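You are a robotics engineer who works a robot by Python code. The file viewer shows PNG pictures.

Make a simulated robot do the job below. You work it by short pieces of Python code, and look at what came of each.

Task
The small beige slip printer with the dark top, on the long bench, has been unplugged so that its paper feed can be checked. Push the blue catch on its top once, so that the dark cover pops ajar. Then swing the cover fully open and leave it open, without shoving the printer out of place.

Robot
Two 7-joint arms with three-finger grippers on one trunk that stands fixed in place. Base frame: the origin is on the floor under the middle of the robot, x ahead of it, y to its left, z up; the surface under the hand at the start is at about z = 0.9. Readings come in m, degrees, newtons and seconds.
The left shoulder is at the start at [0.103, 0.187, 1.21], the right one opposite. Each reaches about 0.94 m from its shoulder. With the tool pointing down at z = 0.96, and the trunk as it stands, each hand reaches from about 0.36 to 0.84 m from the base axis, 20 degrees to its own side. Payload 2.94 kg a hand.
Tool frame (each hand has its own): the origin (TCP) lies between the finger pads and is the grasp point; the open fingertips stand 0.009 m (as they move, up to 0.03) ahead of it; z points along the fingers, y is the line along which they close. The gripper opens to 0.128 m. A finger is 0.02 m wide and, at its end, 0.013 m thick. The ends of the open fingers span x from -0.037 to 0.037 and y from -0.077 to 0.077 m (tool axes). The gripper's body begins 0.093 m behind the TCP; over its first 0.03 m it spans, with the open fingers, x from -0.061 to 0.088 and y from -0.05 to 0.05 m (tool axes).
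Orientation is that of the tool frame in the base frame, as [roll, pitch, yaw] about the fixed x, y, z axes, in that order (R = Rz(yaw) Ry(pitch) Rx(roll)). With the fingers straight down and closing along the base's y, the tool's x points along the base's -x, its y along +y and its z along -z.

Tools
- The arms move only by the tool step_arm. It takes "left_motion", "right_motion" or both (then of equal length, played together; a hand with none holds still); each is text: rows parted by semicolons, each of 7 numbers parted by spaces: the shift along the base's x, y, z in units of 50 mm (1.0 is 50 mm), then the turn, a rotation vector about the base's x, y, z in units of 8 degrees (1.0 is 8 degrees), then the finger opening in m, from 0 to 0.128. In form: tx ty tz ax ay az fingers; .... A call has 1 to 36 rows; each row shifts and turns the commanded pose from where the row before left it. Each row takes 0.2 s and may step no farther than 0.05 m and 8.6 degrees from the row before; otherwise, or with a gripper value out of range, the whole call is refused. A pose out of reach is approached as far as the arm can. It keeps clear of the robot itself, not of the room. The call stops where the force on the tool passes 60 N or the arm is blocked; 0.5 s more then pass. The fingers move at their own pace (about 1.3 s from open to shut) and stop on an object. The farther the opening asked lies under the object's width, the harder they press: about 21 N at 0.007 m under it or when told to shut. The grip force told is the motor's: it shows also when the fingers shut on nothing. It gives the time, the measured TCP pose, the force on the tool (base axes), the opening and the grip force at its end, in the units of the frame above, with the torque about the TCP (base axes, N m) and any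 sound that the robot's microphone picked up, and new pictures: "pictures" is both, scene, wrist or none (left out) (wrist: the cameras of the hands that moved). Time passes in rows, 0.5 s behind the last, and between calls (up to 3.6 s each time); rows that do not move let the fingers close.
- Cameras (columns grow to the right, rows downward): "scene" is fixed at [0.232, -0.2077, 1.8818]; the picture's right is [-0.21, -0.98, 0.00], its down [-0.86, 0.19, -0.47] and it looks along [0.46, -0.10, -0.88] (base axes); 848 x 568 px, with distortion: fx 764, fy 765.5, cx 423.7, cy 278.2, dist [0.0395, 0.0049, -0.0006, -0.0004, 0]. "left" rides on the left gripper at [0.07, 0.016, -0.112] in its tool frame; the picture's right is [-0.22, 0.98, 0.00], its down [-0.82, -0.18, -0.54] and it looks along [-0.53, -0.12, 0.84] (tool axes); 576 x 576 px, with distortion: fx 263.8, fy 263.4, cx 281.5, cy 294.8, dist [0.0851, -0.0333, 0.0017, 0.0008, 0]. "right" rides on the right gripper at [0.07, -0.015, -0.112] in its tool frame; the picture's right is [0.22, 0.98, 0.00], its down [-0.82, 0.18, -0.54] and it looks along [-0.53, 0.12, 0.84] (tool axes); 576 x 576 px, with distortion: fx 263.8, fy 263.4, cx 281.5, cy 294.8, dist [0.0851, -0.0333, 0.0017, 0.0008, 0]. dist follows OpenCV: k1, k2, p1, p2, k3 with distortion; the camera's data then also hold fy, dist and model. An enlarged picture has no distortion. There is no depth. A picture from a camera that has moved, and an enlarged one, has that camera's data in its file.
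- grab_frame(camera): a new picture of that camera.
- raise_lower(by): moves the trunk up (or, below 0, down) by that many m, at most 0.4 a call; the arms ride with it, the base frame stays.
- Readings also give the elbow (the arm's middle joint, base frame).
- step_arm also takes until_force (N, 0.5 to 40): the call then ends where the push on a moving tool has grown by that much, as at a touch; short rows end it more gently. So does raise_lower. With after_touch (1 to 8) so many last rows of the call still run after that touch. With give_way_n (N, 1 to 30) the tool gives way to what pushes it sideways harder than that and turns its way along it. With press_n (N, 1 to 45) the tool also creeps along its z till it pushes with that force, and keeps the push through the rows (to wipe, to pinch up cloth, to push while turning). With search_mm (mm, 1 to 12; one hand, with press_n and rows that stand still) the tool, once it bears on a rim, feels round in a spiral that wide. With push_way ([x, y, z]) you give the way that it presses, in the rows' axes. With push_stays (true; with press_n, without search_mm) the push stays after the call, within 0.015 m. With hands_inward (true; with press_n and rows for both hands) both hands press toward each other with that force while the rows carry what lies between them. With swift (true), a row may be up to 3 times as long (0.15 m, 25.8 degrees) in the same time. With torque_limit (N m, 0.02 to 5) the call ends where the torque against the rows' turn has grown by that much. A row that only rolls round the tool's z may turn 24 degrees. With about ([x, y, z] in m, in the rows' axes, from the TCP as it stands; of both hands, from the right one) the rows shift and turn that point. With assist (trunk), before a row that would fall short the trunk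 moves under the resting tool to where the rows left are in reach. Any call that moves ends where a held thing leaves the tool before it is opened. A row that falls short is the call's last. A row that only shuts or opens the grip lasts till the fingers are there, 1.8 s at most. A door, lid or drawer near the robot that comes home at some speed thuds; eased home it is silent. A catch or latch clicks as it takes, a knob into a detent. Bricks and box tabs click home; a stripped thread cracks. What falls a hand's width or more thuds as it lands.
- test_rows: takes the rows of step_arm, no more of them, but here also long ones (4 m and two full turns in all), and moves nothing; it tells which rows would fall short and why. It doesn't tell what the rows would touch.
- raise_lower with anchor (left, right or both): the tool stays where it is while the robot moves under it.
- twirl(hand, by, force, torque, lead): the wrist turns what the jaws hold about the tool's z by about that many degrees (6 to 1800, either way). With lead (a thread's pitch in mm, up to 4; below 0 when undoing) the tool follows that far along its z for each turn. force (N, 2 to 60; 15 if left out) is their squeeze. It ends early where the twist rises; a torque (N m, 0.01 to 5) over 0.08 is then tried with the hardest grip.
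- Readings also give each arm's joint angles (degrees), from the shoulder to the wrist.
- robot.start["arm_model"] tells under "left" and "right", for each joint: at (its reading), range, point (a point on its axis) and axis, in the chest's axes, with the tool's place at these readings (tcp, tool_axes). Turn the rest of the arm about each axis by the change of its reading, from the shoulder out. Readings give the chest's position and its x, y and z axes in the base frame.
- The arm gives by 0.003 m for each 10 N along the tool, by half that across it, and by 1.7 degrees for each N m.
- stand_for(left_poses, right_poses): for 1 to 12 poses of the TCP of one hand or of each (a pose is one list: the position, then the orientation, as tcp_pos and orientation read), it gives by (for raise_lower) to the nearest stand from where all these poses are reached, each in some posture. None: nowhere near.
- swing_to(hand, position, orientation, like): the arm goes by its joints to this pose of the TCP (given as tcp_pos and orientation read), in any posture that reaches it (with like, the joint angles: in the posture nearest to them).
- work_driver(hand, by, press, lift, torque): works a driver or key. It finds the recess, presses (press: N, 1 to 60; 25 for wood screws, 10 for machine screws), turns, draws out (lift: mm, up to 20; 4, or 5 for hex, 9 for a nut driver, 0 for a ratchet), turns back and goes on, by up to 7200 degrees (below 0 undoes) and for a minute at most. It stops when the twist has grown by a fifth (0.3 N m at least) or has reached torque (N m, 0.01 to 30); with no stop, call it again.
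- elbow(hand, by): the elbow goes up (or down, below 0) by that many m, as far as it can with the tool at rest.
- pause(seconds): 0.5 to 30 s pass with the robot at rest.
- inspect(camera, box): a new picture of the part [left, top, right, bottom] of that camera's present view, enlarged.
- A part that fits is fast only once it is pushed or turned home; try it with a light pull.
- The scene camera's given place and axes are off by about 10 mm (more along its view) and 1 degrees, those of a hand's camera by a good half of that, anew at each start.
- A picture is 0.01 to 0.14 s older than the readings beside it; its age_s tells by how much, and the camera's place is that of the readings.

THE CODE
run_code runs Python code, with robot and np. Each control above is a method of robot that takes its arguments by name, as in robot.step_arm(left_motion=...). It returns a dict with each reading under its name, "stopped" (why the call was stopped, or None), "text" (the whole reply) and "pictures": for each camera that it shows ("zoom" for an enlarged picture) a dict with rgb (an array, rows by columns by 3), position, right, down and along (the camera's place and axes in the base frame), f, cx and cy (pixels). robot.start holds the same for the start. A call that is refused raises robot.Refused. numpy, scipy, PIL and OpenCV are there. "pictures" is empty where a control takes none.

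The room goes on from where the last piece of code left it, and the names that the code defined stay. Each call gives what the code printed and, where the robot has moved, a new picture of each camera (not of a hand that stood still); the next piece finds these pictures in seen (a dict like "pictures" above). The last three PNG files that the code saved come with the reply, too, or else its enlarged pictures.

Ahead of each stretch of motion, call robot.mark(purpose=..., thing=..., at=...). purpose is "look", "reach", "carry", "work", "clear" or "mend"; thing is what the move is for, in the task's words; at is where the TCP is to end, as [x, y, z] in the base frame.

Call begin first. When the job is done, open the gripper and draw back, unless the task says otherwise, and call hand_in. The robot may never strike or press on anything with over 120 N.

Request:
begin()

```text
The code runs in /workdir/runs/start0.
clock: 0.0
left_tcp_pos: [0.4891, -0.0261, 1.2623]
left_orientation: [-179.9, 0.0, 180.0]
left_wrist_force: [-1.1, -0.1, -0.3]
left_torque: [-0.01, 0.01, -0.03]
left_finger_gap: 0.128
left_grasp_force: 0.1
left_joint angles: [138.1, 49.4, -61.9, 93.2, -63.5, 111.0, -97.2]
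left_elbow: [0.4215, 0.2751, 1.364]
right_tcp_pos: [0.387, -0.5308, 1.3292]
right_orientation: [180.0, 0.0, 180.0]
right_wrist_force: [0.1, 0.0, -0.7]
right_torque: [-0.04, 0.0, -0.03]
right_finger_gap: 0.1283
right_grasp_force: 0.1
right_joint angles: [57.4, 134.2, -15.6, 77.3, 126.5, -112.9, -5.4]
right_elbow: [0.0896, -0.476, 1.4198]
trunk travel left (down, up): [-0.403, 0.144]
chest position: [0.0557, 0.0004, 1.1953]
chest axes: [[0.8779, -0.0004, -0.4789], [0.0004, 1.0, 0.0], [0.4789, -0.0002, 0.8779]]
at 0 s; pictures: scene, right, left
```

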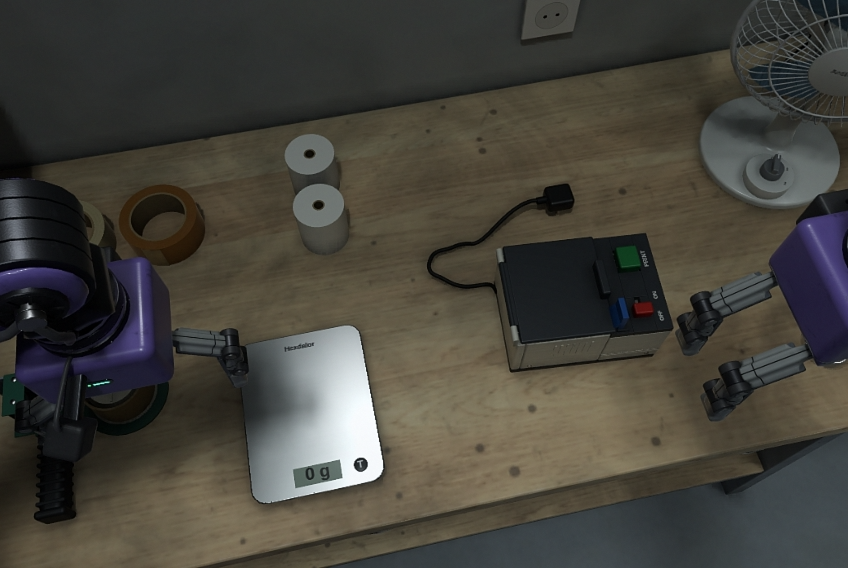

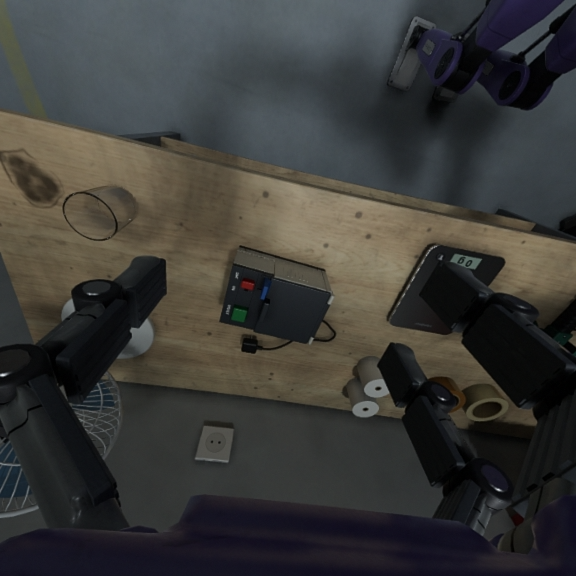

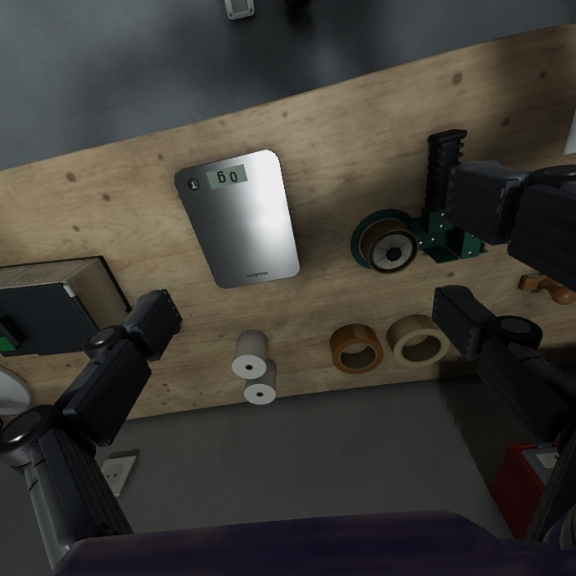

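```python
from PIL import Image
S=robot.start
print(S.keys())
for k,p in S['pictures'].items():
    print(k,{a:b for a,b in p.items() if a!='rgb'})
z1=robot.inspect(camera='scene',box=[480,210,700,390])
z2=robot.inspect(camera='right',box=[205,230,345,370])
z3=robot.inspect(camera='left',box=[0,230,150,380])
for z in (z1,z2,z3):
    p=z['pictures']['zoom']; print(p['rgb'].shape,{a:b for a,b in p.items() if a!='rgb'})
print(S['arm_model'])
```

```text
dict_keys(['stopped', 'text', 'clock', 'left_tcp_pos', 'left_orientation', 'left_wrist_force', 'left_torque', 'left_finger_gap', 'left_grasp_force', 'left_joint angles', 'left_elbow', 'right_tcp_pos', 'right_orientation', 'right_wrist_force', 'right_torque', 'right_finger_gap', 'right_grasp_force', 'right_joint angles', 'right_elbow', 'trunk travel left (down, up)', 'chest position', 'chest axes', 'pictures', 'arm_model'])
scene {'position': array([ 0.232 , -0.2077,  1.8818]), 'right': array([-0.2135, -0.977 ,  0.    ]), 'down': array([-0.8634,  0.1887, -0.4679]), 'along': array([ 0.4571, -0.0999, -0.8838]), 'f': 764.0, 'cx': 423.7, 'cy': 278.2, 'fy': 765.5, 'dist': array([ 0.0395,  0.0049, -0.0006, -0.0004,  0.    ]), 'model': 'radial', 'age_s': 0.087}
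right {'position': array([ 0.3164, -0.5449,  1.441 ]), 'right': array([-2.144e-01,  9.768e-01,  1.000e-04]), 'down': array([0.8209, 0.1802, 0.542 ]), 'along': array([ 0.5294,  0.1163, -0.8404]), 'f': 263.8, 'cx': 281.5, 'cy': 294.8, 'fy': 263.4, 'dist': array([ 0.0851, -0.0333,  0.0017,  0.0008,  0.    ]), 'model': 'radial', 'age_s': 0.101}
left {'position': array([ 0.4168, -0.0109,  1.3749]), 'right': array([ 0.2127,  0.9771, -0.0023]), 'down': array([ 0.8234, -0.178 ,  0.5388]), 'along': array([ 0.526 , -0.1165, -0.8425]), 'f': 263.8, 'cx': 281.5, 'cy': 294.8, 'fy': 263.4, 'dist': array([ 0.0851, -0.0333,  0.0017,  0.0008,  0.    ]), 'model': 'radial', 'age_s': 0.097}
(572, 848, 3) {'position': array([ 0.232 , -0.2077,  1.8818]), 'right': array([-0.2135, -0.977 ,  0.    ]), 'down': array([-0.8634,  0.1887, -0.4679]), 'along': array([ 0.4571, -0.0999, -0.8838]), 'f': 2433.2, 'cx': -103.6, 'cy': 216.5, 'age_s': 0.087}
(576, 576, 3) {'position': array([ 0.3164, -0.5449,  1.441 ]), 'right': array([-2.144e-01,  9.768e-01,  1.000e-04]), 'down': array([0.8209, 0.1802, 0.542 ]), 'along': array([ 0.5294,  0.1163, -0.8404]), 'f': 1090.6, 'cx': 314.5, 'cy': 267.1, 'age_s': 0.101}
(576, 576, 3) {'position': array([ 0.4168, -0.0109,  1.3749]), 'right': array([ 0.2127,  0.9771, -0.0023]), 'down': array([ 0.8234, -0.178 ,  0.5388]), 'along': array([ 0.526 , -0.1165, -0.8425]), 'f': 1034.8, 'cx': 1065.4, 'cy': 249.8, 'age_s': 0.097}
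{'left': {'at': [138.14, 49.38, -61.87, 93.18, -63.45, 111.03, -97.23], 'range': [[-66.0, 170.0], [-23.0, 147.0], [-147.0, 147.0], [2.0, 144.0], [-164.0, 164.0], [-115.0, 115.0], [-172.0, 172.0]], 'point': [[0.02, 0.1256, 0.0], [0.0344, 0.1874, 0.0359], [0.0961, 0.2227, 0.1189], [0.2388, 0.2765, 0.3254], [0.2489, 0.1854, 0.3898], [0.2332, -0.0261, 0.4747], [0.2595, -0.0261, 0.4264]], 'axis': [[0.0, -0.9553, -0.2955], [-0.7448, -0.1972, 0.6375], [-0.5647, -0.3227, -0.7596], [0.8244, -0.2626, -0.5013], [0.069, 0.9258, -0.3716], [0.871, 0.1257, 0.4749], [-0.4788, 0.0005, 0.8779]], 'slides': [False, False, False, False, False, False, False], 'tcp': [0.3471, -0.0262, 0.2657], 'tool_axes': [[-0.8779, 0.0001, -0.4788], [0.0003, 1.0, -0.0003], [0.4788, -0.0005, -0.8779]]}, 'right': {'at': [57.43, 134.25, -15.57, 77.29, 126.52, -112.9, -5.43], 'range': [[-66.0, 170.0], [-23.0, 147.0], [-147.0, 147.0], [2.0, 144.0], [-164.0, 164.0], [-115.0, 115.0], [-172.0, 172.0]], 'point': [[0.02, -0.1257, 0.0], [0.0382, -0.1957, 0.0095], [-0.0037, -0.2807, 0.0638], [-0.0788, -0.4763, 0.212], [-0.029, -0.5102, 0.3064], [0.1122, -0.5303, 0.4849], [0.1386, -0.5303, 0.4366]], 'axis': [[0.0, -0.9553, 0.2955], [-0.5384, -0.249, -0.8051], [-0.3833, -0.7784, 0.4971], [-0.5784, 0.622, 0.5278], [0.618, -0.0882, 0.7812], [-0.0837, -0.9954, -0.0462], [0.4796, 0.0004, -0.8775]], 'slides': [False, False, False, False, False, False, False], 'tcp': [0.2263, -0.5302, 0.2761], 'tool_axes': [[-0.8775, 0.0009, -0.4796], [0.0006, 1.0, 0.0008], [0.4796, 0.0004, -0.8775]]}}
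at 0 s; pictures: 002_zoom.png, 003_zoom.png, 004_zoom.png
```

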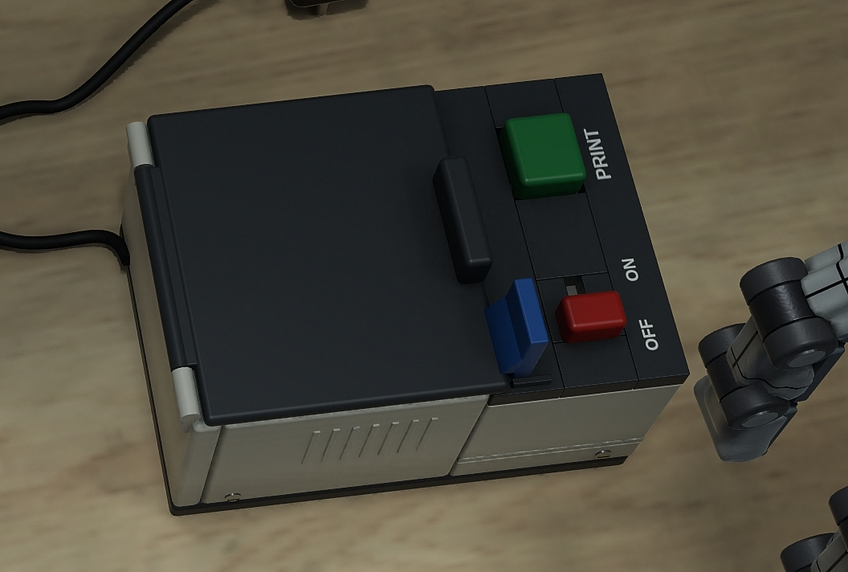

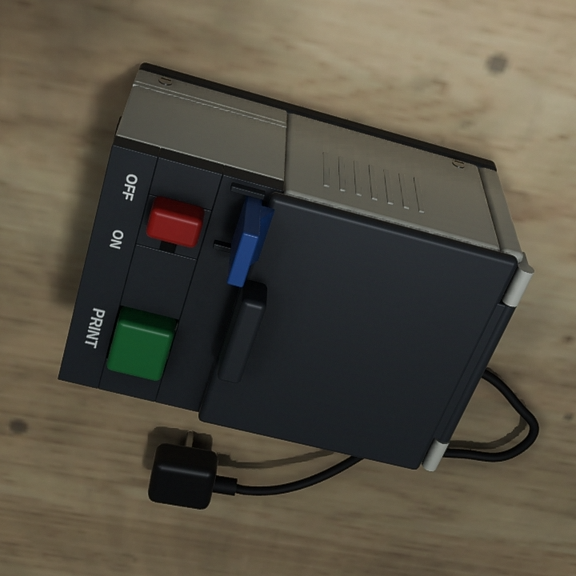

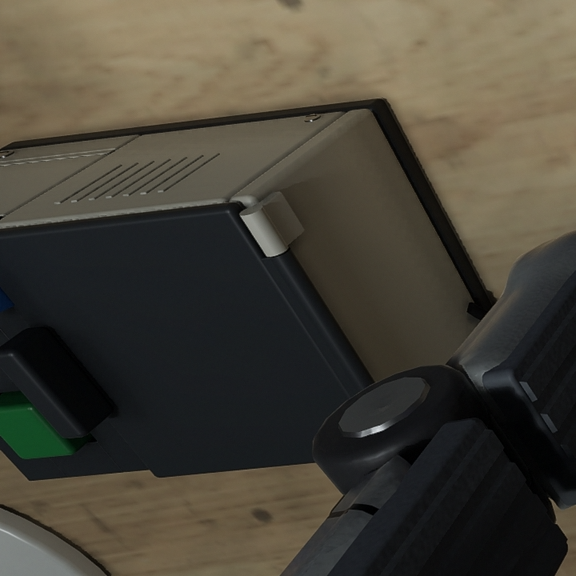

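```python
z4=robot.inspect(camera='scene',box=[585,250,675,345])
z5=robot.inspect(camera='right',box=[238,270,288,320])
z6=robot.inspect(camera='left',box=[0,280,70,360])
for z in (z4,z5,z6):
    p=z['pictures']['zoom']; print(p['rgb'].shape,{a:b for a,b in p.items() if a!='rgb'})
```

```text
(572, 848, 3) {'position': array([ 0.232 , -0.2077,  1.8818]), 'right': array([-0.2135, -0.977 ,  0.    ]), 'down': array([-0.8634,  0.1887, -0.4679]), 'along': array([ 0.4571, -0.0999, -0.8838]), 'f': 4611.7, 'cx': -817.7, 'cy': 169.6, 'age_s': 0.087}
(576, 576, 3) {'position': array([ 0.3164, -0.5449,  1.441 ]), 'right': array([-2.144e-01,  9.768e-01,  1.000e-04]), 'down': array([0.8209, 0.1802, 0.542 ]), 'along': array([ 0.5294,  0.1163, -0.8404]), 'f': 3037.8, 'cx': 500.3, 'cy': 286.0, 'age_s': 0.101}
(576, 576, 3) {'position': array([ 0.4168, -0.0109,  1.3749]), 'right': array([ 0.2127,  0.9771, -0.0023]), 'down': array([ 0.8234, -0.178 ,  0.5388]), 'along': array([ 0.526 , -0.1165, -0.8425]), 'f': 1973.1, 'cx': 2051.1, 'cy': 108.5, 'age_s': 0.097}
at 0 s; pictures: 005_zoom.png, 006_zoom.png, 007_zoom.png
```

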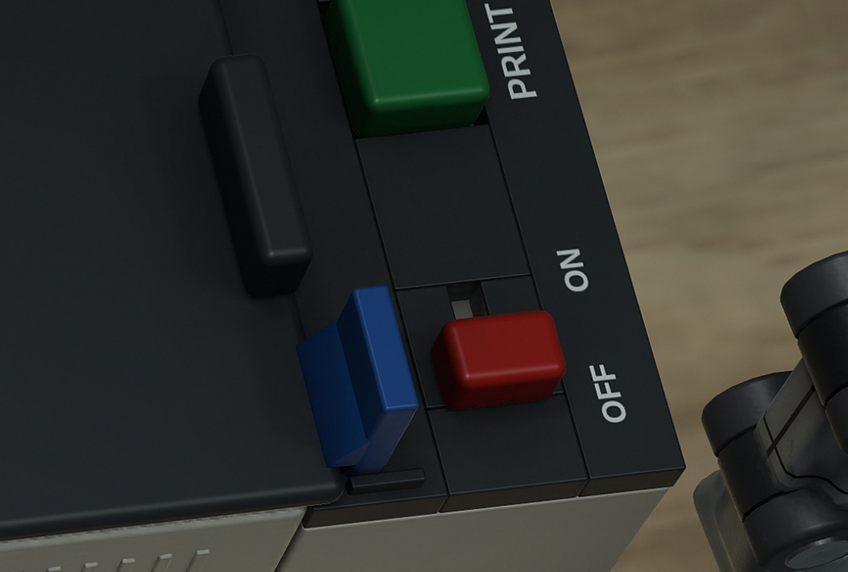

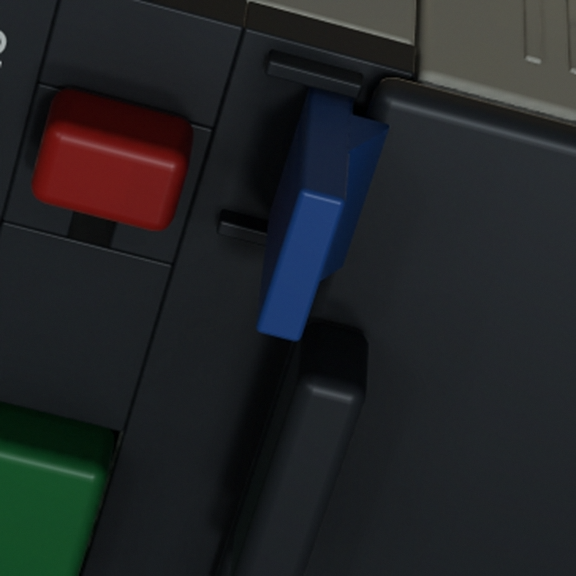

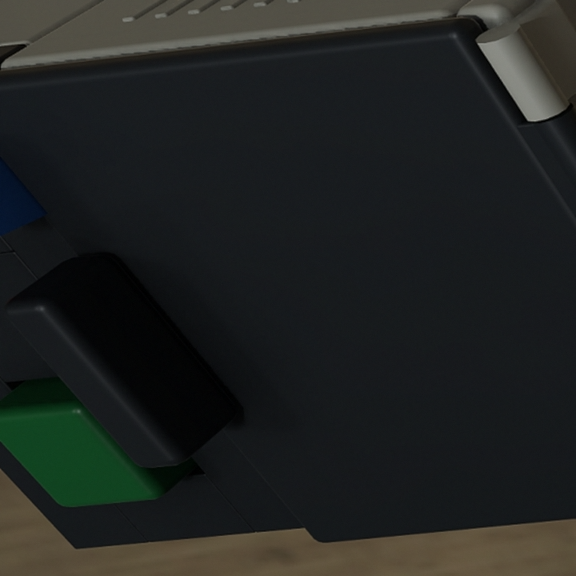

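```python
import cv2
np.set_printoptions(precision=4,suppress=True,linewidth=160)
def P(z): return z['pictures']['zoom']
def ray(p,uv):
    u,v=uv
    if 'dist' in p and p['dist'] is not None:
        K=np.array([[p['f'],0,p['cx']],[0,p.get('fy',p['f']),p['cy']],[0,0,1]])
        x,y=cv2.undistortPoints(np.array([[[u,v]]],float),K,np.array(p['dist']))[0,0]
    else:
        x,y=(u-p['cx'])/p['f'],(v-p['cy'])/p['f']
    d=x*np.array(p['right'])+y*np.array(p['down'])+np.array(p['along'])
    return np.array(p['position']),d/np.linalg.norm(d)
def tri(obs):
    A=np.zeros((3,3));b=np.zeros(3);R=[]
    for p,uv in obs:
        o,d=ray(p,uv);M=np.eye(3)-np.outer(d,d);A+=M;b+=M@o;R.append((o,M))
    X=np.linalg.solve(A,b)
    return X,np.array([np.linalg.norm(M@(X-o)) for o,M in R])
def onz(p,uv,z):
    o,d=ray(p,uv);return o+d*(z-o[2])/d[2]
def proj(p,X):
    d=np.array(X)-p['position'];x=d@p['right']/(d@p['along']);y=d@p['down']/(d@p['along'])
    if 'dist' in p:
        k1,k2,p1,p2,k3=p['dist'];r2=x*x+y*y;s=1+k1*r2+k2*r2*r2
        x,y=x*s+2*p1*x*y+p2*(r2+2*x*x),y*s+p1*(r2+2*y*y)+2*p2*x*y
    return np.array([p['cx']+p['f']*x,p['cy']+p.get('fy',p['f'])*y])
F={
'top_front_near':[(z1,(689,375)),(z2,(114,146))],
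'top_front_far':[(z1,(602,74)),(z2,(59,379)),(z3,(29,480))],
'cov_front_far':[(z1,(433,87)),(z2,(200,418)),(z3,(155,476))],
'cov_back_near':[(z1,(207,421)),(z2,(518,262)),(z3,(230,207))],
'cov_back_far':[(z1,(150,117)),(z2,(420,468))],
'blue_far_cov':[(z4,(355,289)),(z5,(298,339))],
'blue_far_front':[(z4,(386,287)),(z5,(258,332))],
'blue_near_front':[(z4,(417,406)),(z5,(303,191))],
'blue_near_cov':[(z4,(386,410)),(z5,(341,197))],
'nose_near':[(z4,(328,467)),(z5,(388,125))],
'nose_far':[(z4,(297,345)),(z5,(342,265)),(z6,(47,213))],
'grip_near_top':[(z4,(286,254)),(z5,(333,390)),(z6,(28,305))],
'base_back_near':[(z1,(172,515)),(z2,(495,162)),(z3,(384,98))],
'base_front_near':[(z1,(625,464)),(z2,(142,63))],
'hinge_near_end':[(z1,(190,418)),(z2,(527,267)),(z3,(252,208))],
'hinge_far_end':[(z1,(136,125)),(z2,(430,469))],
'rail_near_front':[(z4,(424,470)),(z5,(268,62))],
'rail_near_back':[(z4,(350,479)),(z5,(360,84))],
'red_top_mid':[(z4,(505,343)),(z5,(110,177))],
'green_top_mid':[(z1,(547,148)),(z2,(140,349)),(z6,(75,457))],
}
T={}
for k,o in F.items():
    X,r=tri([(P(z),uv) for z,uv in o]);T[k]=X;print(k,X,r)
    if len(o)==3:
        print('     sr',tri([(P(z),uv) for z,uv in o[:2]])[0],' rl',tri([(P(z),uv) for z,uv in o[1:]])[0])
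```

```text
top_front_near [ 0.5379 -0.5843  1.0294] [0.0031 0.0031]
top_front_far [ 0.6808 -0.6019  1.0067] [0.0091 0.0056 0.0088]
     sr [ 0.6734 -0.5979  1.0253]  rl [ 0.6765 -0.596   1.0072]
cov_front_far [ 0.686  -0.5284  1.0135] [0.0092 0.0053 0.0082]
     sr [ 0.6793 -0.5266  1.0303]  rl [ 0.6819 -0.5231  1.0135]
cov_back_near [ 0.5611 -0.3974  1.0119] [0.0095 0.0041 0.0098]
     sr [ 0.5587 -0.3994  1.0276]  rl [ 0.5578 -0.3932  1.0108]
cov_back_far [ 0.6897 -0.4109  1.0296] [0.0056 0.0056]
blue_far_cov [ 0.5782 -0.5213  1.0575] [0.0039 0.0039]
blue_far_front [ 0.5774 -0.5274  1.0581] [0.0036 0.0036]
blue_near_front [ 0.5514 -0.525   1.0579] [0.0035 0.0035]
blue_near_cov [ 0.5523 -0.5193  1.0565] [0.0036 0.0036]
nose_near [ 0.5521 -0.5128  1.0329] [0.0035 0.0035]
nose_far [ 0.5832 -0.5165  1.0152] [0.0089 0.0046 0.0095]
     sr [ 0.5792 -0.5152  1.0328]  rl [ 0.5798 -0.5121  1.0147]
grip_near_top [ 0.5961 -0.5148  1.0331] [0.0086 0.0045 0.0092]
     sr [ 0.5925 -0.5136  1.0487]  rl [ 0.5926 -0.5104  1.0326]
base_back_near [ 0.5622 -0.3932  0.9068] [0.0114 0.0044 0.0114]
     sr [ 0.5585 -0.3961  0.9297]  rl [ 0.5585 -0.3883  0.9053]
base_front_near [ 0.5381 -0.5842  0.9388] [0.0031 0.0031]
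hinge_near_end [ 0.5645 -0.3916  1.0094] [0.0098 0.0042 0.0099]
     sr [ 0.5619 -0.3939  1.0255]  rl [ 0.5611 -0.3872  1.0082]
hinge_far_end [ 0.6887 -0.4052  1.0288] [0.0046 0.0046]
rail_near_front [ 0.5485 -0.533   1.028 ] [0.0042 0.0042]
rail_near_back [ 0.5502 -0.5182  1.0266] [0.0043 0.0043]
red_top_mid [ 0.5678 -0.554   1.0386] [0.0043 0.0043]
green_top_mid [ 0.6471 -0.5638  1.0158] [0.0092 0.0051 0.0083]
     sr [ 0.6408 -0.5611  1.0333]  rl [ 0.643  -0.5585  1.0159]
at 0 s; pictures: none, as the robot has not moved
```

```python
from scipy.spatial.transform import Rotation as Rot, Slerp
def Rof(rpy): return Rot.from_euler('xyz',rpy,degrees=True)
def rows_from(poses,p0,R0):
    out=[];p=np.array(p0);R=R0
    for q,Q,g in poses:
        d=(np.array(q)-p)/0.05;w=(Q*R.inv()).as_rotvec(degrees=True)/8
        out.append(' '.join('%.5f'%a for a in (*d,*w))+' %.4f'%g);p=np.array(q);R=Q
    return '; '.join(out)
def ease(t): return t*t*(3-2*t)
def line(p0,R0,p1,R1,n,g):
    sl=Slerp([0,1],Rot.concatenate([R0,R1]))
    return [(np.array(p0)+(np.array(p1)-np.array(p0))*ease(i/n),sl(ease(i/n)),g) for i in range(1,n+1)]
p0=np.array(S['right_tcp_pos']);R0=Rof(S['right_orientation'])
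Rd=Rof([180,0,180-5.8])
p1=np.array([0.572,-0.432,1.125])
rows=rows_from(line(p0,R0,p1,Rd,11,0.128),p0,R0)
print(robot.test_rows(right_motion=rows)['text'])
print(robot.test_rows(right_motion=rows+'; 0 0 -1.8 0 0 0 0.128; -0.04 -0.4 0 0 0 0 0.128')['text'])
z7=robot.inspect(camera='scene',box=[660,250,848,430])
z8=robot.inspect(camera='scene',box=[150,300,280,400])
for z in (z7,z8):
    p=z['pictures']['zoom']; print(p['rgb'].shape,p['f'],p['cx'],p['cy'])
```

```text
every row is in reach
every row is in reach
(572, 848, 3) 2442.0 -523.0 89.5
(572, 848, 3) 4386.1 1616.9 -124.6
at 0 s; pictures: scene, 010_zoom.png, 011_zoom.png
```

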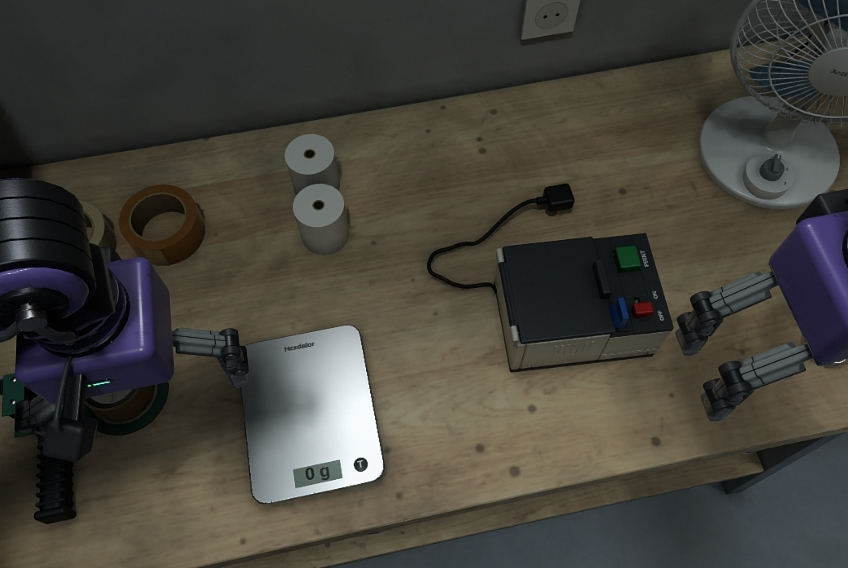

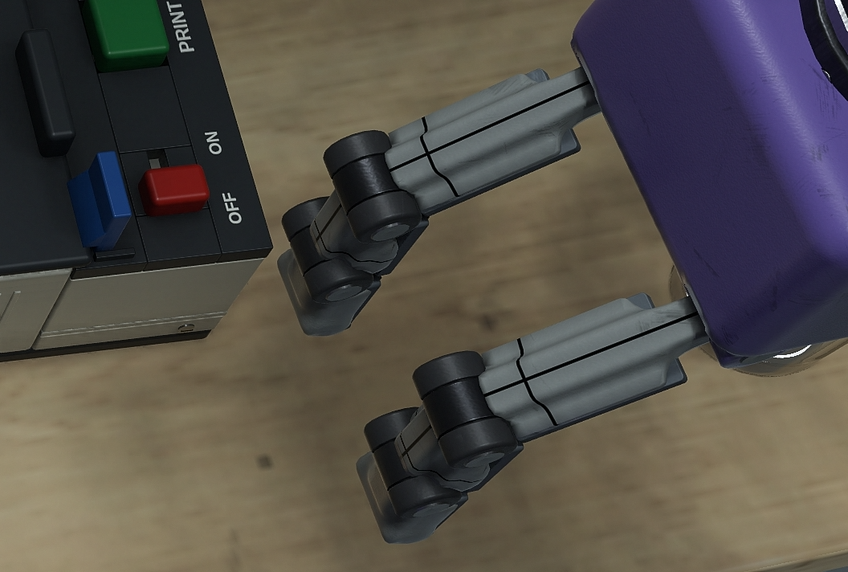

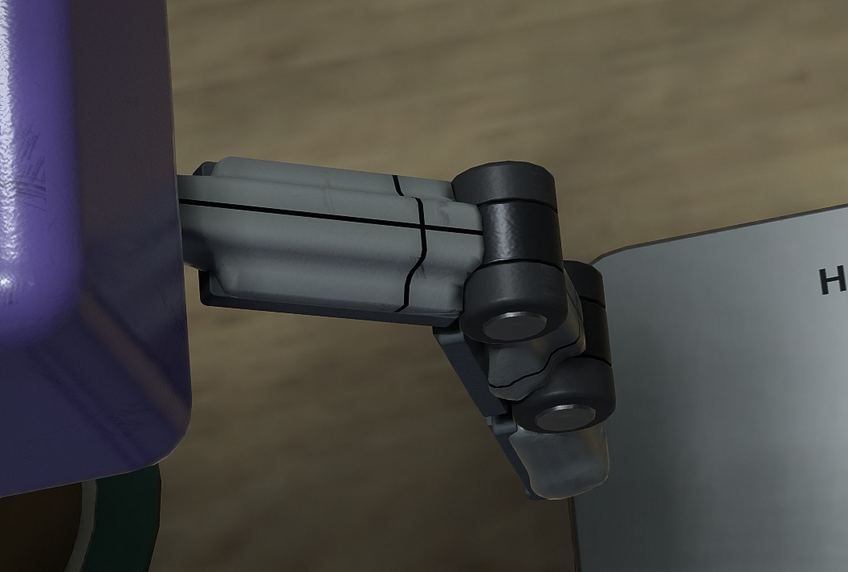

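```python
robot.mark(purpose='reach',thing='blue catch',at=[float(a) for a in p1])
r=robot.step_arm(right_motion=rows,pictures='both');print(r['text'])
cp,cR=p1.copy(),Rd
V1=r['pictures']
```

```text
clock: 2.7
left_tcp_pos: [0.4889, -0.0262, 1.2625]
left_orientation: [-179.9, 0.0, 180.0]
left_wrist_force: [-0.4, 0.8, -0.5]
left_torque: [-0.04, 0.0, -0.01]
left_finger_gap: 0.128
left_grasp_force: 0.0
left_joint angles: [138.2, 49.3, -61.8, 93.1, -63.4, 111.1, -97.2]
left_elbow: [0.4215, 0.2751, 1.364]
right_tcp_pos: [0.5712, -0.4308, 1.1245]
right_orientation: [179.8, 0.0, 174.3]
right_wrist_force: [-0.2, 0.1, 0.3]
right_torque: [0.01, 0.0, 0.0]
right_finger_gap: 0.1283
right_grasp_force: 0.1
right_joint angles: [-4.0, 135.5, 21.6, 79.4, 131.5, -80.3, 12.1]
right_elbow: [0.2349, -0.4465, 1.399]
right joints allow a turn about the tool's z of: [170.0, -190.0]
trunk travel left (down, up): [-0.403, 0.144]
chest position: [0.0558, 0.0003, 1.1948]
chest axes: [[0.8776, 0.0001, -0.4795], [0.0, 1.0, 0.0001], [0.4795, 0.0, 0.8776]]
at 3 s; pictures: scene, right
```

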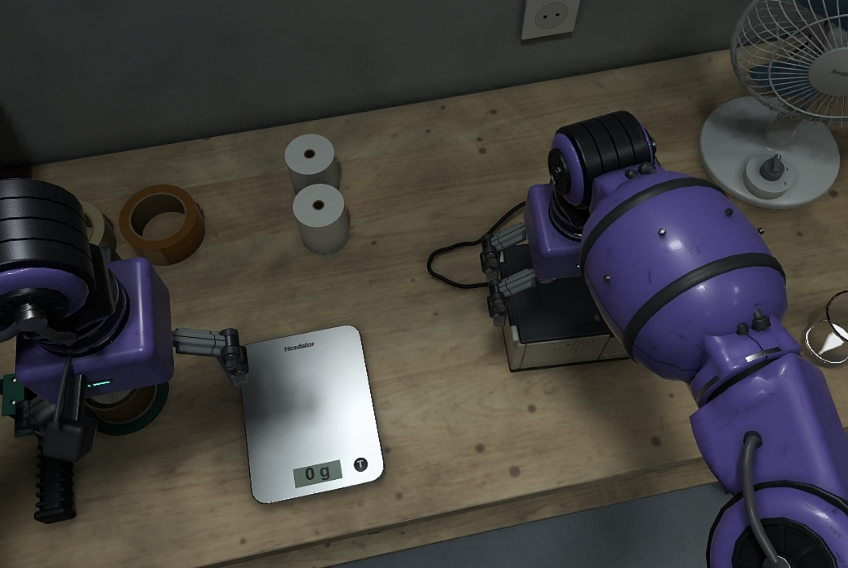

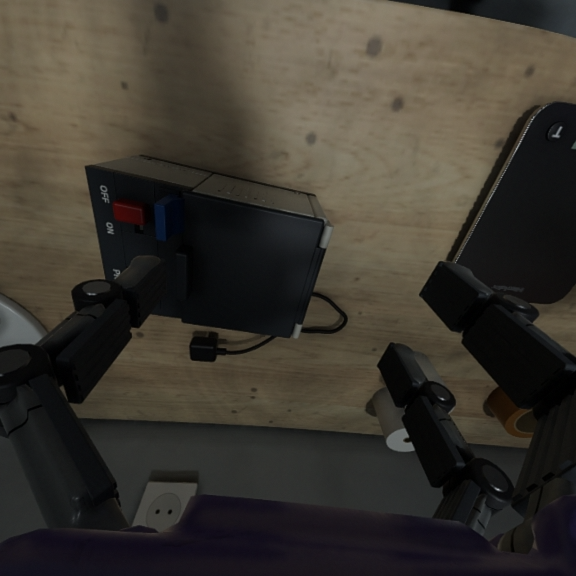

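```python
def show(z,name,gam=0.6):
    p=P(z) if 'pictures' in z else z
    im=(255*(p['rgb']/255.)**gam).astype(np.uint8);Image.fromarray(im).save(name)
a1=robot.inspect(camera='right',box=[75,110,345,380]);show(a1,'a1.png')
a2=robot.inspect(camera='right',box=[105,170,205,270]);show(a2,'a2.png')
a3=robot.inspect(camera='right',box=[220,185,380,345]);show(a3,'a3.png')
for z in (a1,a2,a3):
    p=P(z); print({a:b for a,b in p.items() if a!='rgb'})
```

```text
{'position': array([ 0.4987, -0.4397,  1.2368]), 'right': array([-0.1171,  0.9931,  0.0015]), 'down': array([0.8354, 0.0977, 0.5409]), 'along': array([ 0.5371,  0.0645, -0.8411]), 'f': 576.7, 'cx': 436.8, 'cy': 392.1, 'age_s': 0.071}
{'position': array([ 0.4987, -0.4397,  1.2368]), 'right': array([-0.1171,  0.9931,  0.0015]), 'down': array([0.8354, 0.0977, 0.5409]), 'along': array([ 0.5371,  0.0645, -0.8411]), 'f': 1545.7, 'cx': 1010.5, 'cy': 718.5, 'age_s': 0.071}
{'position': array([ 0.4987, -0.4397,  1.2368]), 'right': array([-0.1171,  0.9931,  0.0015]), 'down': array([0.8354, 0.0977, 0.5409]), 'along': array([ 0.5371,  0.0645, -0.8411]), 'f': 957.3, 'cx': 222.5, 'cy': 394.4, 'age_s': 0.071}
at 3 s; pictures: a1.png, a2.png, a3.png
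```

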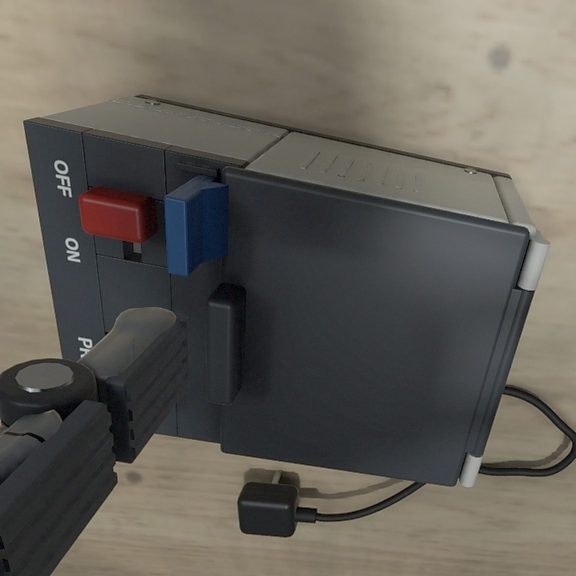

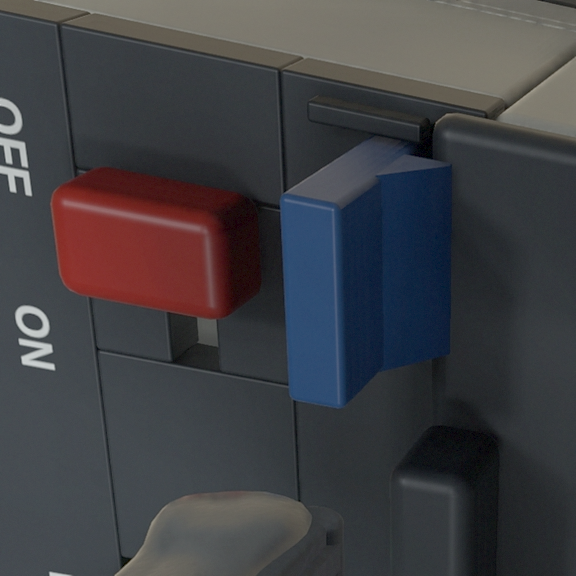

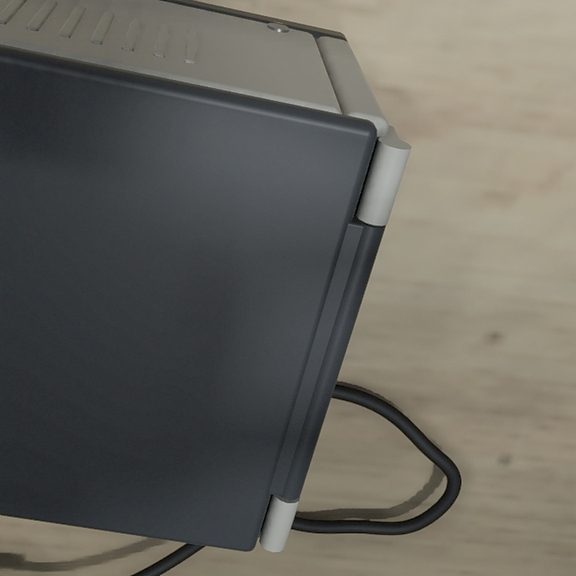

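```python
def ortho(p,z=0.9,x0=0.40,x1=1.05,y0=-0.85,y1=0.15,res=0.001):
    xs=np.arange(x1,x0,-res);ys=np.arange(y1,y0,-res)
    X,Y=np.meshgrid(xs,ys,indexing='ij');D=np.stack([X,Y,np.full_like(X,z)],-1)-p['position']
    w=D@p['along'];x=D@p['right']/w;y=D@p['down']/w
    if 'dist' in p:
        k1,k2,p1_,p2_,k3=p['dist'];r2=x*x+y*y;s=1+k1*r2+k2*r2*r2
        bad=r2>2.6
        x,y=x*s+2*p1_*x*y+p2_*(r2+2*x*x),y*s+p1_*(r2+2*y*y)+2*p2_*x*y
        x[bad]=99
    return cv2.remap(p['rgb'],(p['cx']+p['f']*x).astype(np.float32),(p['cy']+p.get('fy',p['f'])*y).astype(np.float32),cv2.INTER_CUBIC)
views={'s':S['pictures']['scene'],'r0':S['pictures']['right'],'l0':S['pictures']['left'],'r1':V1['right']}
O={k:ortho(p) for k,p in views.items()}
im=np.vstack([np.hstack([O['s'],O['r0']]),np.hstack([O['l0'],O['r1']])])
Image.fromarray((255*(im/255.)**0.7).astype(np.uint8)).save('ortho.png')
```

```text
at 3 s; pictures: ortho.png
```

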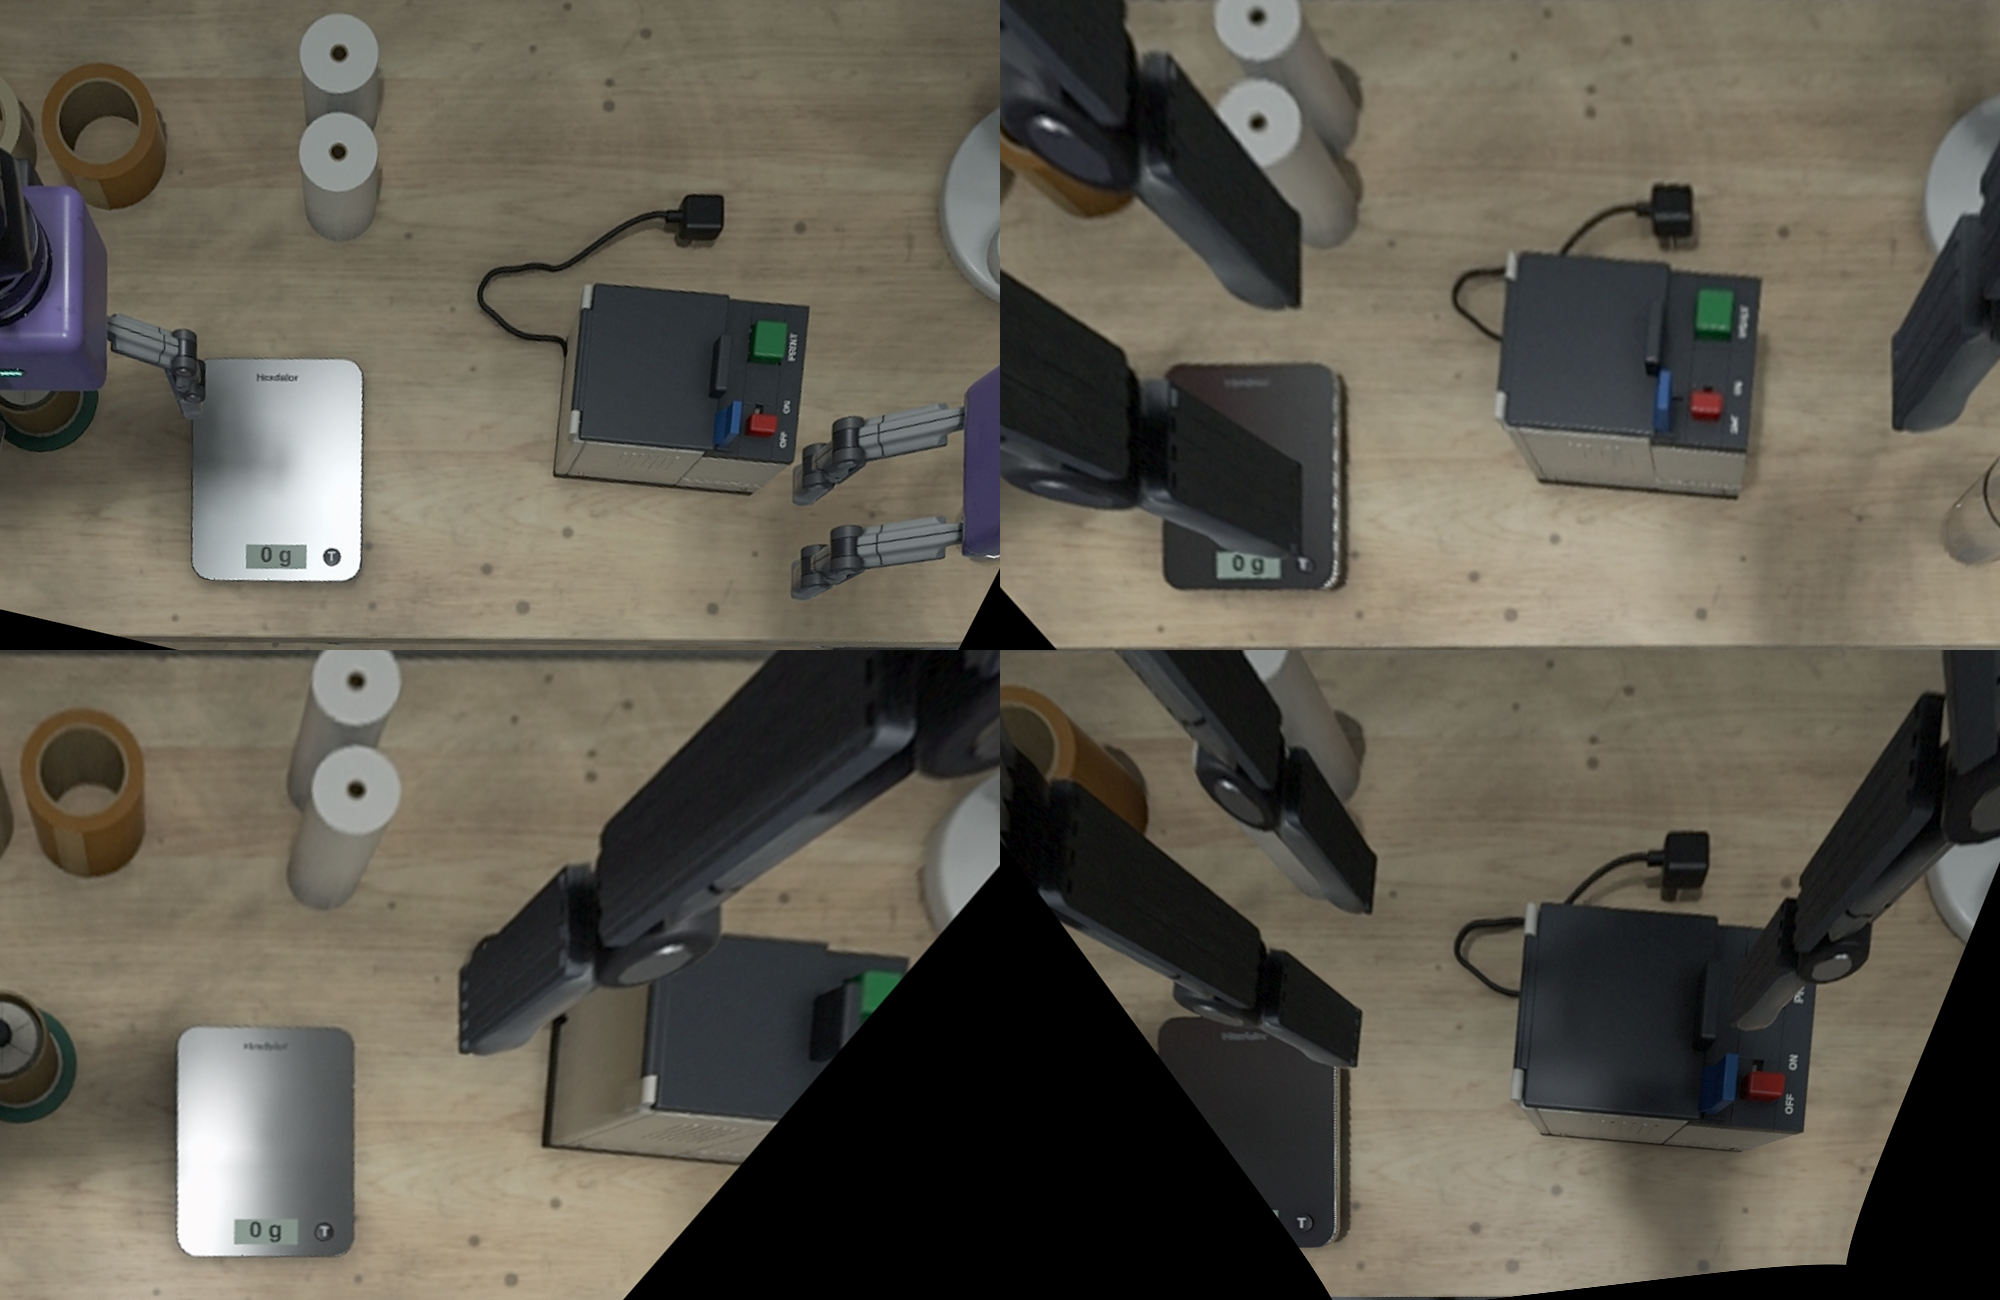

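```python
from scipy.optimize import least_squares
off={'s':(0,0),'r0':(1000,0),'l0':(0,650),'r1':(1000,650)}
knots=[
 {'s':(567,532),'r0':(1555,539),'l0':(554,1203),'r1':(1557,1190)},
 {'s':(487,569),'r0':(1474,576),'l0':(474,1241),'r1':(1476,1227)},
 {'s':(523,607),'r0':(1511,614),'l0':(511,1280),'r1':(1513,1265)},
 {'s':(712,608),'r0':(1701,613),'r1':(1703,1266)},
 {'s':(800,227),'r0':(1783,232),'l0':(784,898),'r1':(1786,883)},
 {'s':(609,105),'r0':(1591,112),'l0':(591,776),'r1':(1593,763)},
 {'s':(609,83),'r0':(1590,89),'l0':(591,754),'r1':(1593,740)},
 {'s':(646,33),'r0':(1627,39),'l0':(627,704),'r1':(1629,690)},
 {'s':(533,49),'r0':(1513,56),'l0':(515,721),'r1':(1516,706)},
 {'s':(371,607),'r0':(1358,616),'l0':(359,1281),'r1':(1360,1266)},
 {'s':(408,236),'r0':(1391,246),'l0':(392,910),'r1':(1393,895)},
 {'s':(759,549),'r0':(1747,553),'r1':(1749,1206)},
]
def refine(k,uv):
    g=cv2.cvtColor(O[k],cv2.COLOR_RGB2GRAY).astype(float)
    d=cv2.GaussianBlur(g,(0,0),3)-cv2.GaussianBlur(g,(0,0),6)
    u,v=uv[0]-off[k][0],uv[1]-off[k][1]
    w=d[v-4:v+5,u-4:u+5];j,i=np.unravel_index(w.argmin(),w.shape);u+=i-4;v+=j-4
    du=(d[v,u-1]-d[v,u+1])/(2*(d[v,u-1]+d[v,u+1]-2*d[v,u]));dv=(d[v-1,u]-d[v+1,u])/(2*(d[v-1,u]+d[v+1,u]-2*d[v,u]))
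    return proj(views[k],[1.05-(v+dv)*.001,0.15-(u+du)*.001,0.9])
camof={id(z1):'s',id(z4):'s',id(z2):'r',id(z5):'r',id(z3):'l',id(z6):'l',id(a1):'r',id(a2):'r',id(a3):'r'}
F2={k:list(v) for k,v in F.items()}
add={'top_front_near':(a1,(24,121)),'cov_front_far':(a1,(222,450)),'cov_back_near':(a3,(374,124)),'cov_back_far':(a3,(254,549)),
'blue_far_cov':(a2,(341,407)),'blue_far_front':(a2,(291,399)),'blue_near_front':(a2,(281,196)),'blue_near_cov':(a2,(339,206)),
'nose_near':(a2,(452,165)),'nose_far':(a2,(449,353)),'grip_near_top':(a2,(430,480)),'base_back_near':(a3,(345,35)),'base_front_near':(a1,(136,95)),
'hinge_near_end':(a3,(397,147)),'hinge_far_end':(a3,(272,549)),'rail_near_front':(a2,(309,103)),'rail_near_back':(a2,(422,127))}
for k,v in add.items(): F2[k].append(v)
F2['seamA']=[(z4,(395,290)),(z5,(171,265)),(a2,(293,384))]
F2['seamB']=[(z4,(530,274)),(z5,(3,221)),(a2,(98,350))]
F2['seamC']=[(z4,(447,495)),(z5,(244,30)),(a2,(281,70))]
F2['seamD']=[(z4,(587,479)),(a2,(60,24))]
F2['nose_root_near']=[(z4,(368,441)),(z5,(349,153)),(a2,(380,176))]
F2['cov_front_near']=[(z4,(341,492)),(z5,(381,84)),(a2,(442,121))]
F2['grip_far_top']=[(z4,(237,59)),(z2,(229,379)),(a1,(221,403))]
F2['red_top_mid'].append((a2,(137,255)))
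OB={k:[(camof[id(z)],P(z),uv,max(2.0,P(z)['f']/264*0.35 if camof[id(z)]!='s' else 2.0)) for z,uv in o] for k,o in F2.items()}
for i,kn in enumerate(knots):
    OB['k%d'%i]=[(k[0],views[k],refine(k,uv),0.4) for k,uv in kn.items()]
def corr(p,c):
    B=np.stack([p['right'],p['down'],p['along']],1);q=dict(p)
    q['position']=p['position']+B@c[:3];B2=B@Rot.from_rotvec(c[3:]).as_matrix()
    q['right'],q['down'],q['along']=B2.T;return q
def bundle(OB,extra=None):
    names=list(OB);X0=np.array([tri([(p,uv) for c,p,uv,s in OB[n]])[0] for n in names])
    ci={'s':0,'r':1,'l':2};sg=np.array([[.007,.007,.012,.012,.012,.012],[.004,.004,.006,.007,.007,.007],[.004,.004,.006,.007,.007,.007]])
    def res(x):
        C=x[:18].reshape(3,6);zb=x[18];X=x[19:].reshape(-1,3);out=list((C/sg).ravel());out.append((zb-0.9)/0.02)
        for n,Xi in zip(names,X):
            for c,p,uv,s in OB[n]: out+=list((proj(corr(p,C[ci[c]]),Xi)-uv)/s)
            if n[0]=='k': out.append((Xi[2]-zb)/0.0003)
        if extra:
            for c,p,uv,s,Xk in extra: out+=list((proj(corr(p,C[ci[c]]),Xk)-uv)/s)
        return np.array(out)
    sol=least_squares(res,np.r_[np.zeros(18),0.9,X0.ravel()],loss='soft_l1',x_scale=0.01,max_nfev=30)
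    cov=np.linalg.inv(sol.jac.T@sol.jac);sd=np.sqrt(np.diag(cov))
    return sol.x[:18].reshape(3,6),sol.x[18],dict(zip(names,sol.x[19:].reshape(-1,3))),sd,np.sqrt(np.mean(sol.fun**2))
C,zb,T,sd,rms=bundle(OB)
print(C,zb,rms);print(sd[:25])
for k,v in T.items():
    if k[0]!='k':print(k,v)
```

```text
[[-0.0106 -0.0002 -0.0084 -0.0135  0.0001 -0.0087]
 [ 0.0025 -0.0036 -0.0044  0.0025 -0.0023  0.001 ]
 [-0.0024  0.0021  0.0073 -0.0056 -0.0025 -0.0032]] 0.9040027993296351 0.5473354984275267
[0.0043 0.0038 0.0064 0.0028 0.0026 0.0032 0.0033 0.0036 0.0057 0.0011 0.0017 0.003  0.0037 0.0035 0.0061 0.0026 0.0032 0.0035 0.0054 0.004  0.0033 0.0056
 0.0041 0.0032 0.0055]
top_front_near [ 0.5404 -0.5854  1.006 ]
top_front_far [ 0.6789 -0.5981  1.0047]
cov_front_far [ 0.6835 -0.5238  1.012 ]
cov_back_near [ 0.5582 -0.3933  1.0097]
cov_back_far [ 0.6927 -0.4047  1.0125]
blue_far_cov [ 0.5798 -0.5187  1.0402]
blue_far_front [ 0.5791 -0.525   1.0407]
blue_near_front [ 0.5523 -0.5228  1.0404]
blue_near_cov [ 0.5534 -0.5167  1.0382]
nose_near [ 0.5533 -0.5101  1.0131]
nose_far [ 0.5812 -0.5127  1.0128]
grip_near_top [ 0.5941 -0.5109  1.0306]
base_back_near [ 0.5588 -0.3892  0.9056]
base_front_near [ 0.5404 -0.586   0.9103]
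hinge_near_end [ 0.5621 -0.3869  1.0081]
hinge_far_end [ 0.6915 -0.3989  1.0125]
rail_near_front [ 0.5484 -0.5308  1.009 ]
rail_near_back [ 0.5501 -0.5155  1.0081]
red_top_mid [ 0.5691 -0.5527  1.0202]
green_top_mid [ 0.6453 -0.56    1.0137]
seamA [ 0.5923 -0.5402  1.0051]
seamB [ 0.5899 -0.5694  1.0053]
seamC [ 0.5451 -0.5356  1.0051]
seamD [ 0.5426 -0.5656  1.0046]
nose_root_near [ 0.5527 -0.516   1.0249]
cov_front_near [ 0.5485 -0.5124  1.0091]
grip_far_top [ 0.64   -0.5146  1.0316]
at 3 s; pictures: none, as the robot has not moved
```

```python
tp=np.array(r['right_tcp_pos']);tR=Rof(r['right_orientation'])
def fing(g,zt=0.009):
    B=[]
    for xc,s in ((0,-1),(0.027,1),(-0.027,1)):
        B.append(np.array([[xc+a*0.01,s*(g/2+b*0.013),zt-c*0.025] for c in (0,1) for b in (0,1) for a in (-1,1)]))
    return B
E=[(0,1),(2,3),(0,2),(1,3),(4,5),(6,7),(4,6),(5,7),(0,4),(1,5),(2,6),(3,7)]
def overlay(z,name,tp,tR,g=0.1283,cam=1,zt=0.009):
    p=P(z) if 'pictures' in z else z
    im=np.ascontiguousarray((255*(p['rgb']/255.)**0.5).astype(np.uint8));q=corr(p,C[cam])
    for b in fing(g,zt):
        U=[tuple(np.round(proj(q,tp+tR.apply(x))).astype(int).tolist()) for x in b]
        for i,j in E: cv2.line(im,U[i],U[j],(0,255,0),1)
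    Image.fromarray(im).save(name)
f1=robot.inspect(camera='right',box=[85,240,185,340]);overlay(f1,'f1.png',tp,tR)
f2=robot.inspect(camera='right',box=[405,245,505,345]);overlay(f2,'f2.png',tp,tR)
f3=robot.inspect(camera='right',box=[360,325,460,425]);overlay(f3,'f3.png',tp,tR)
```

```text
at 3 s; pictures: f1.png, f2.png, f3.png
```

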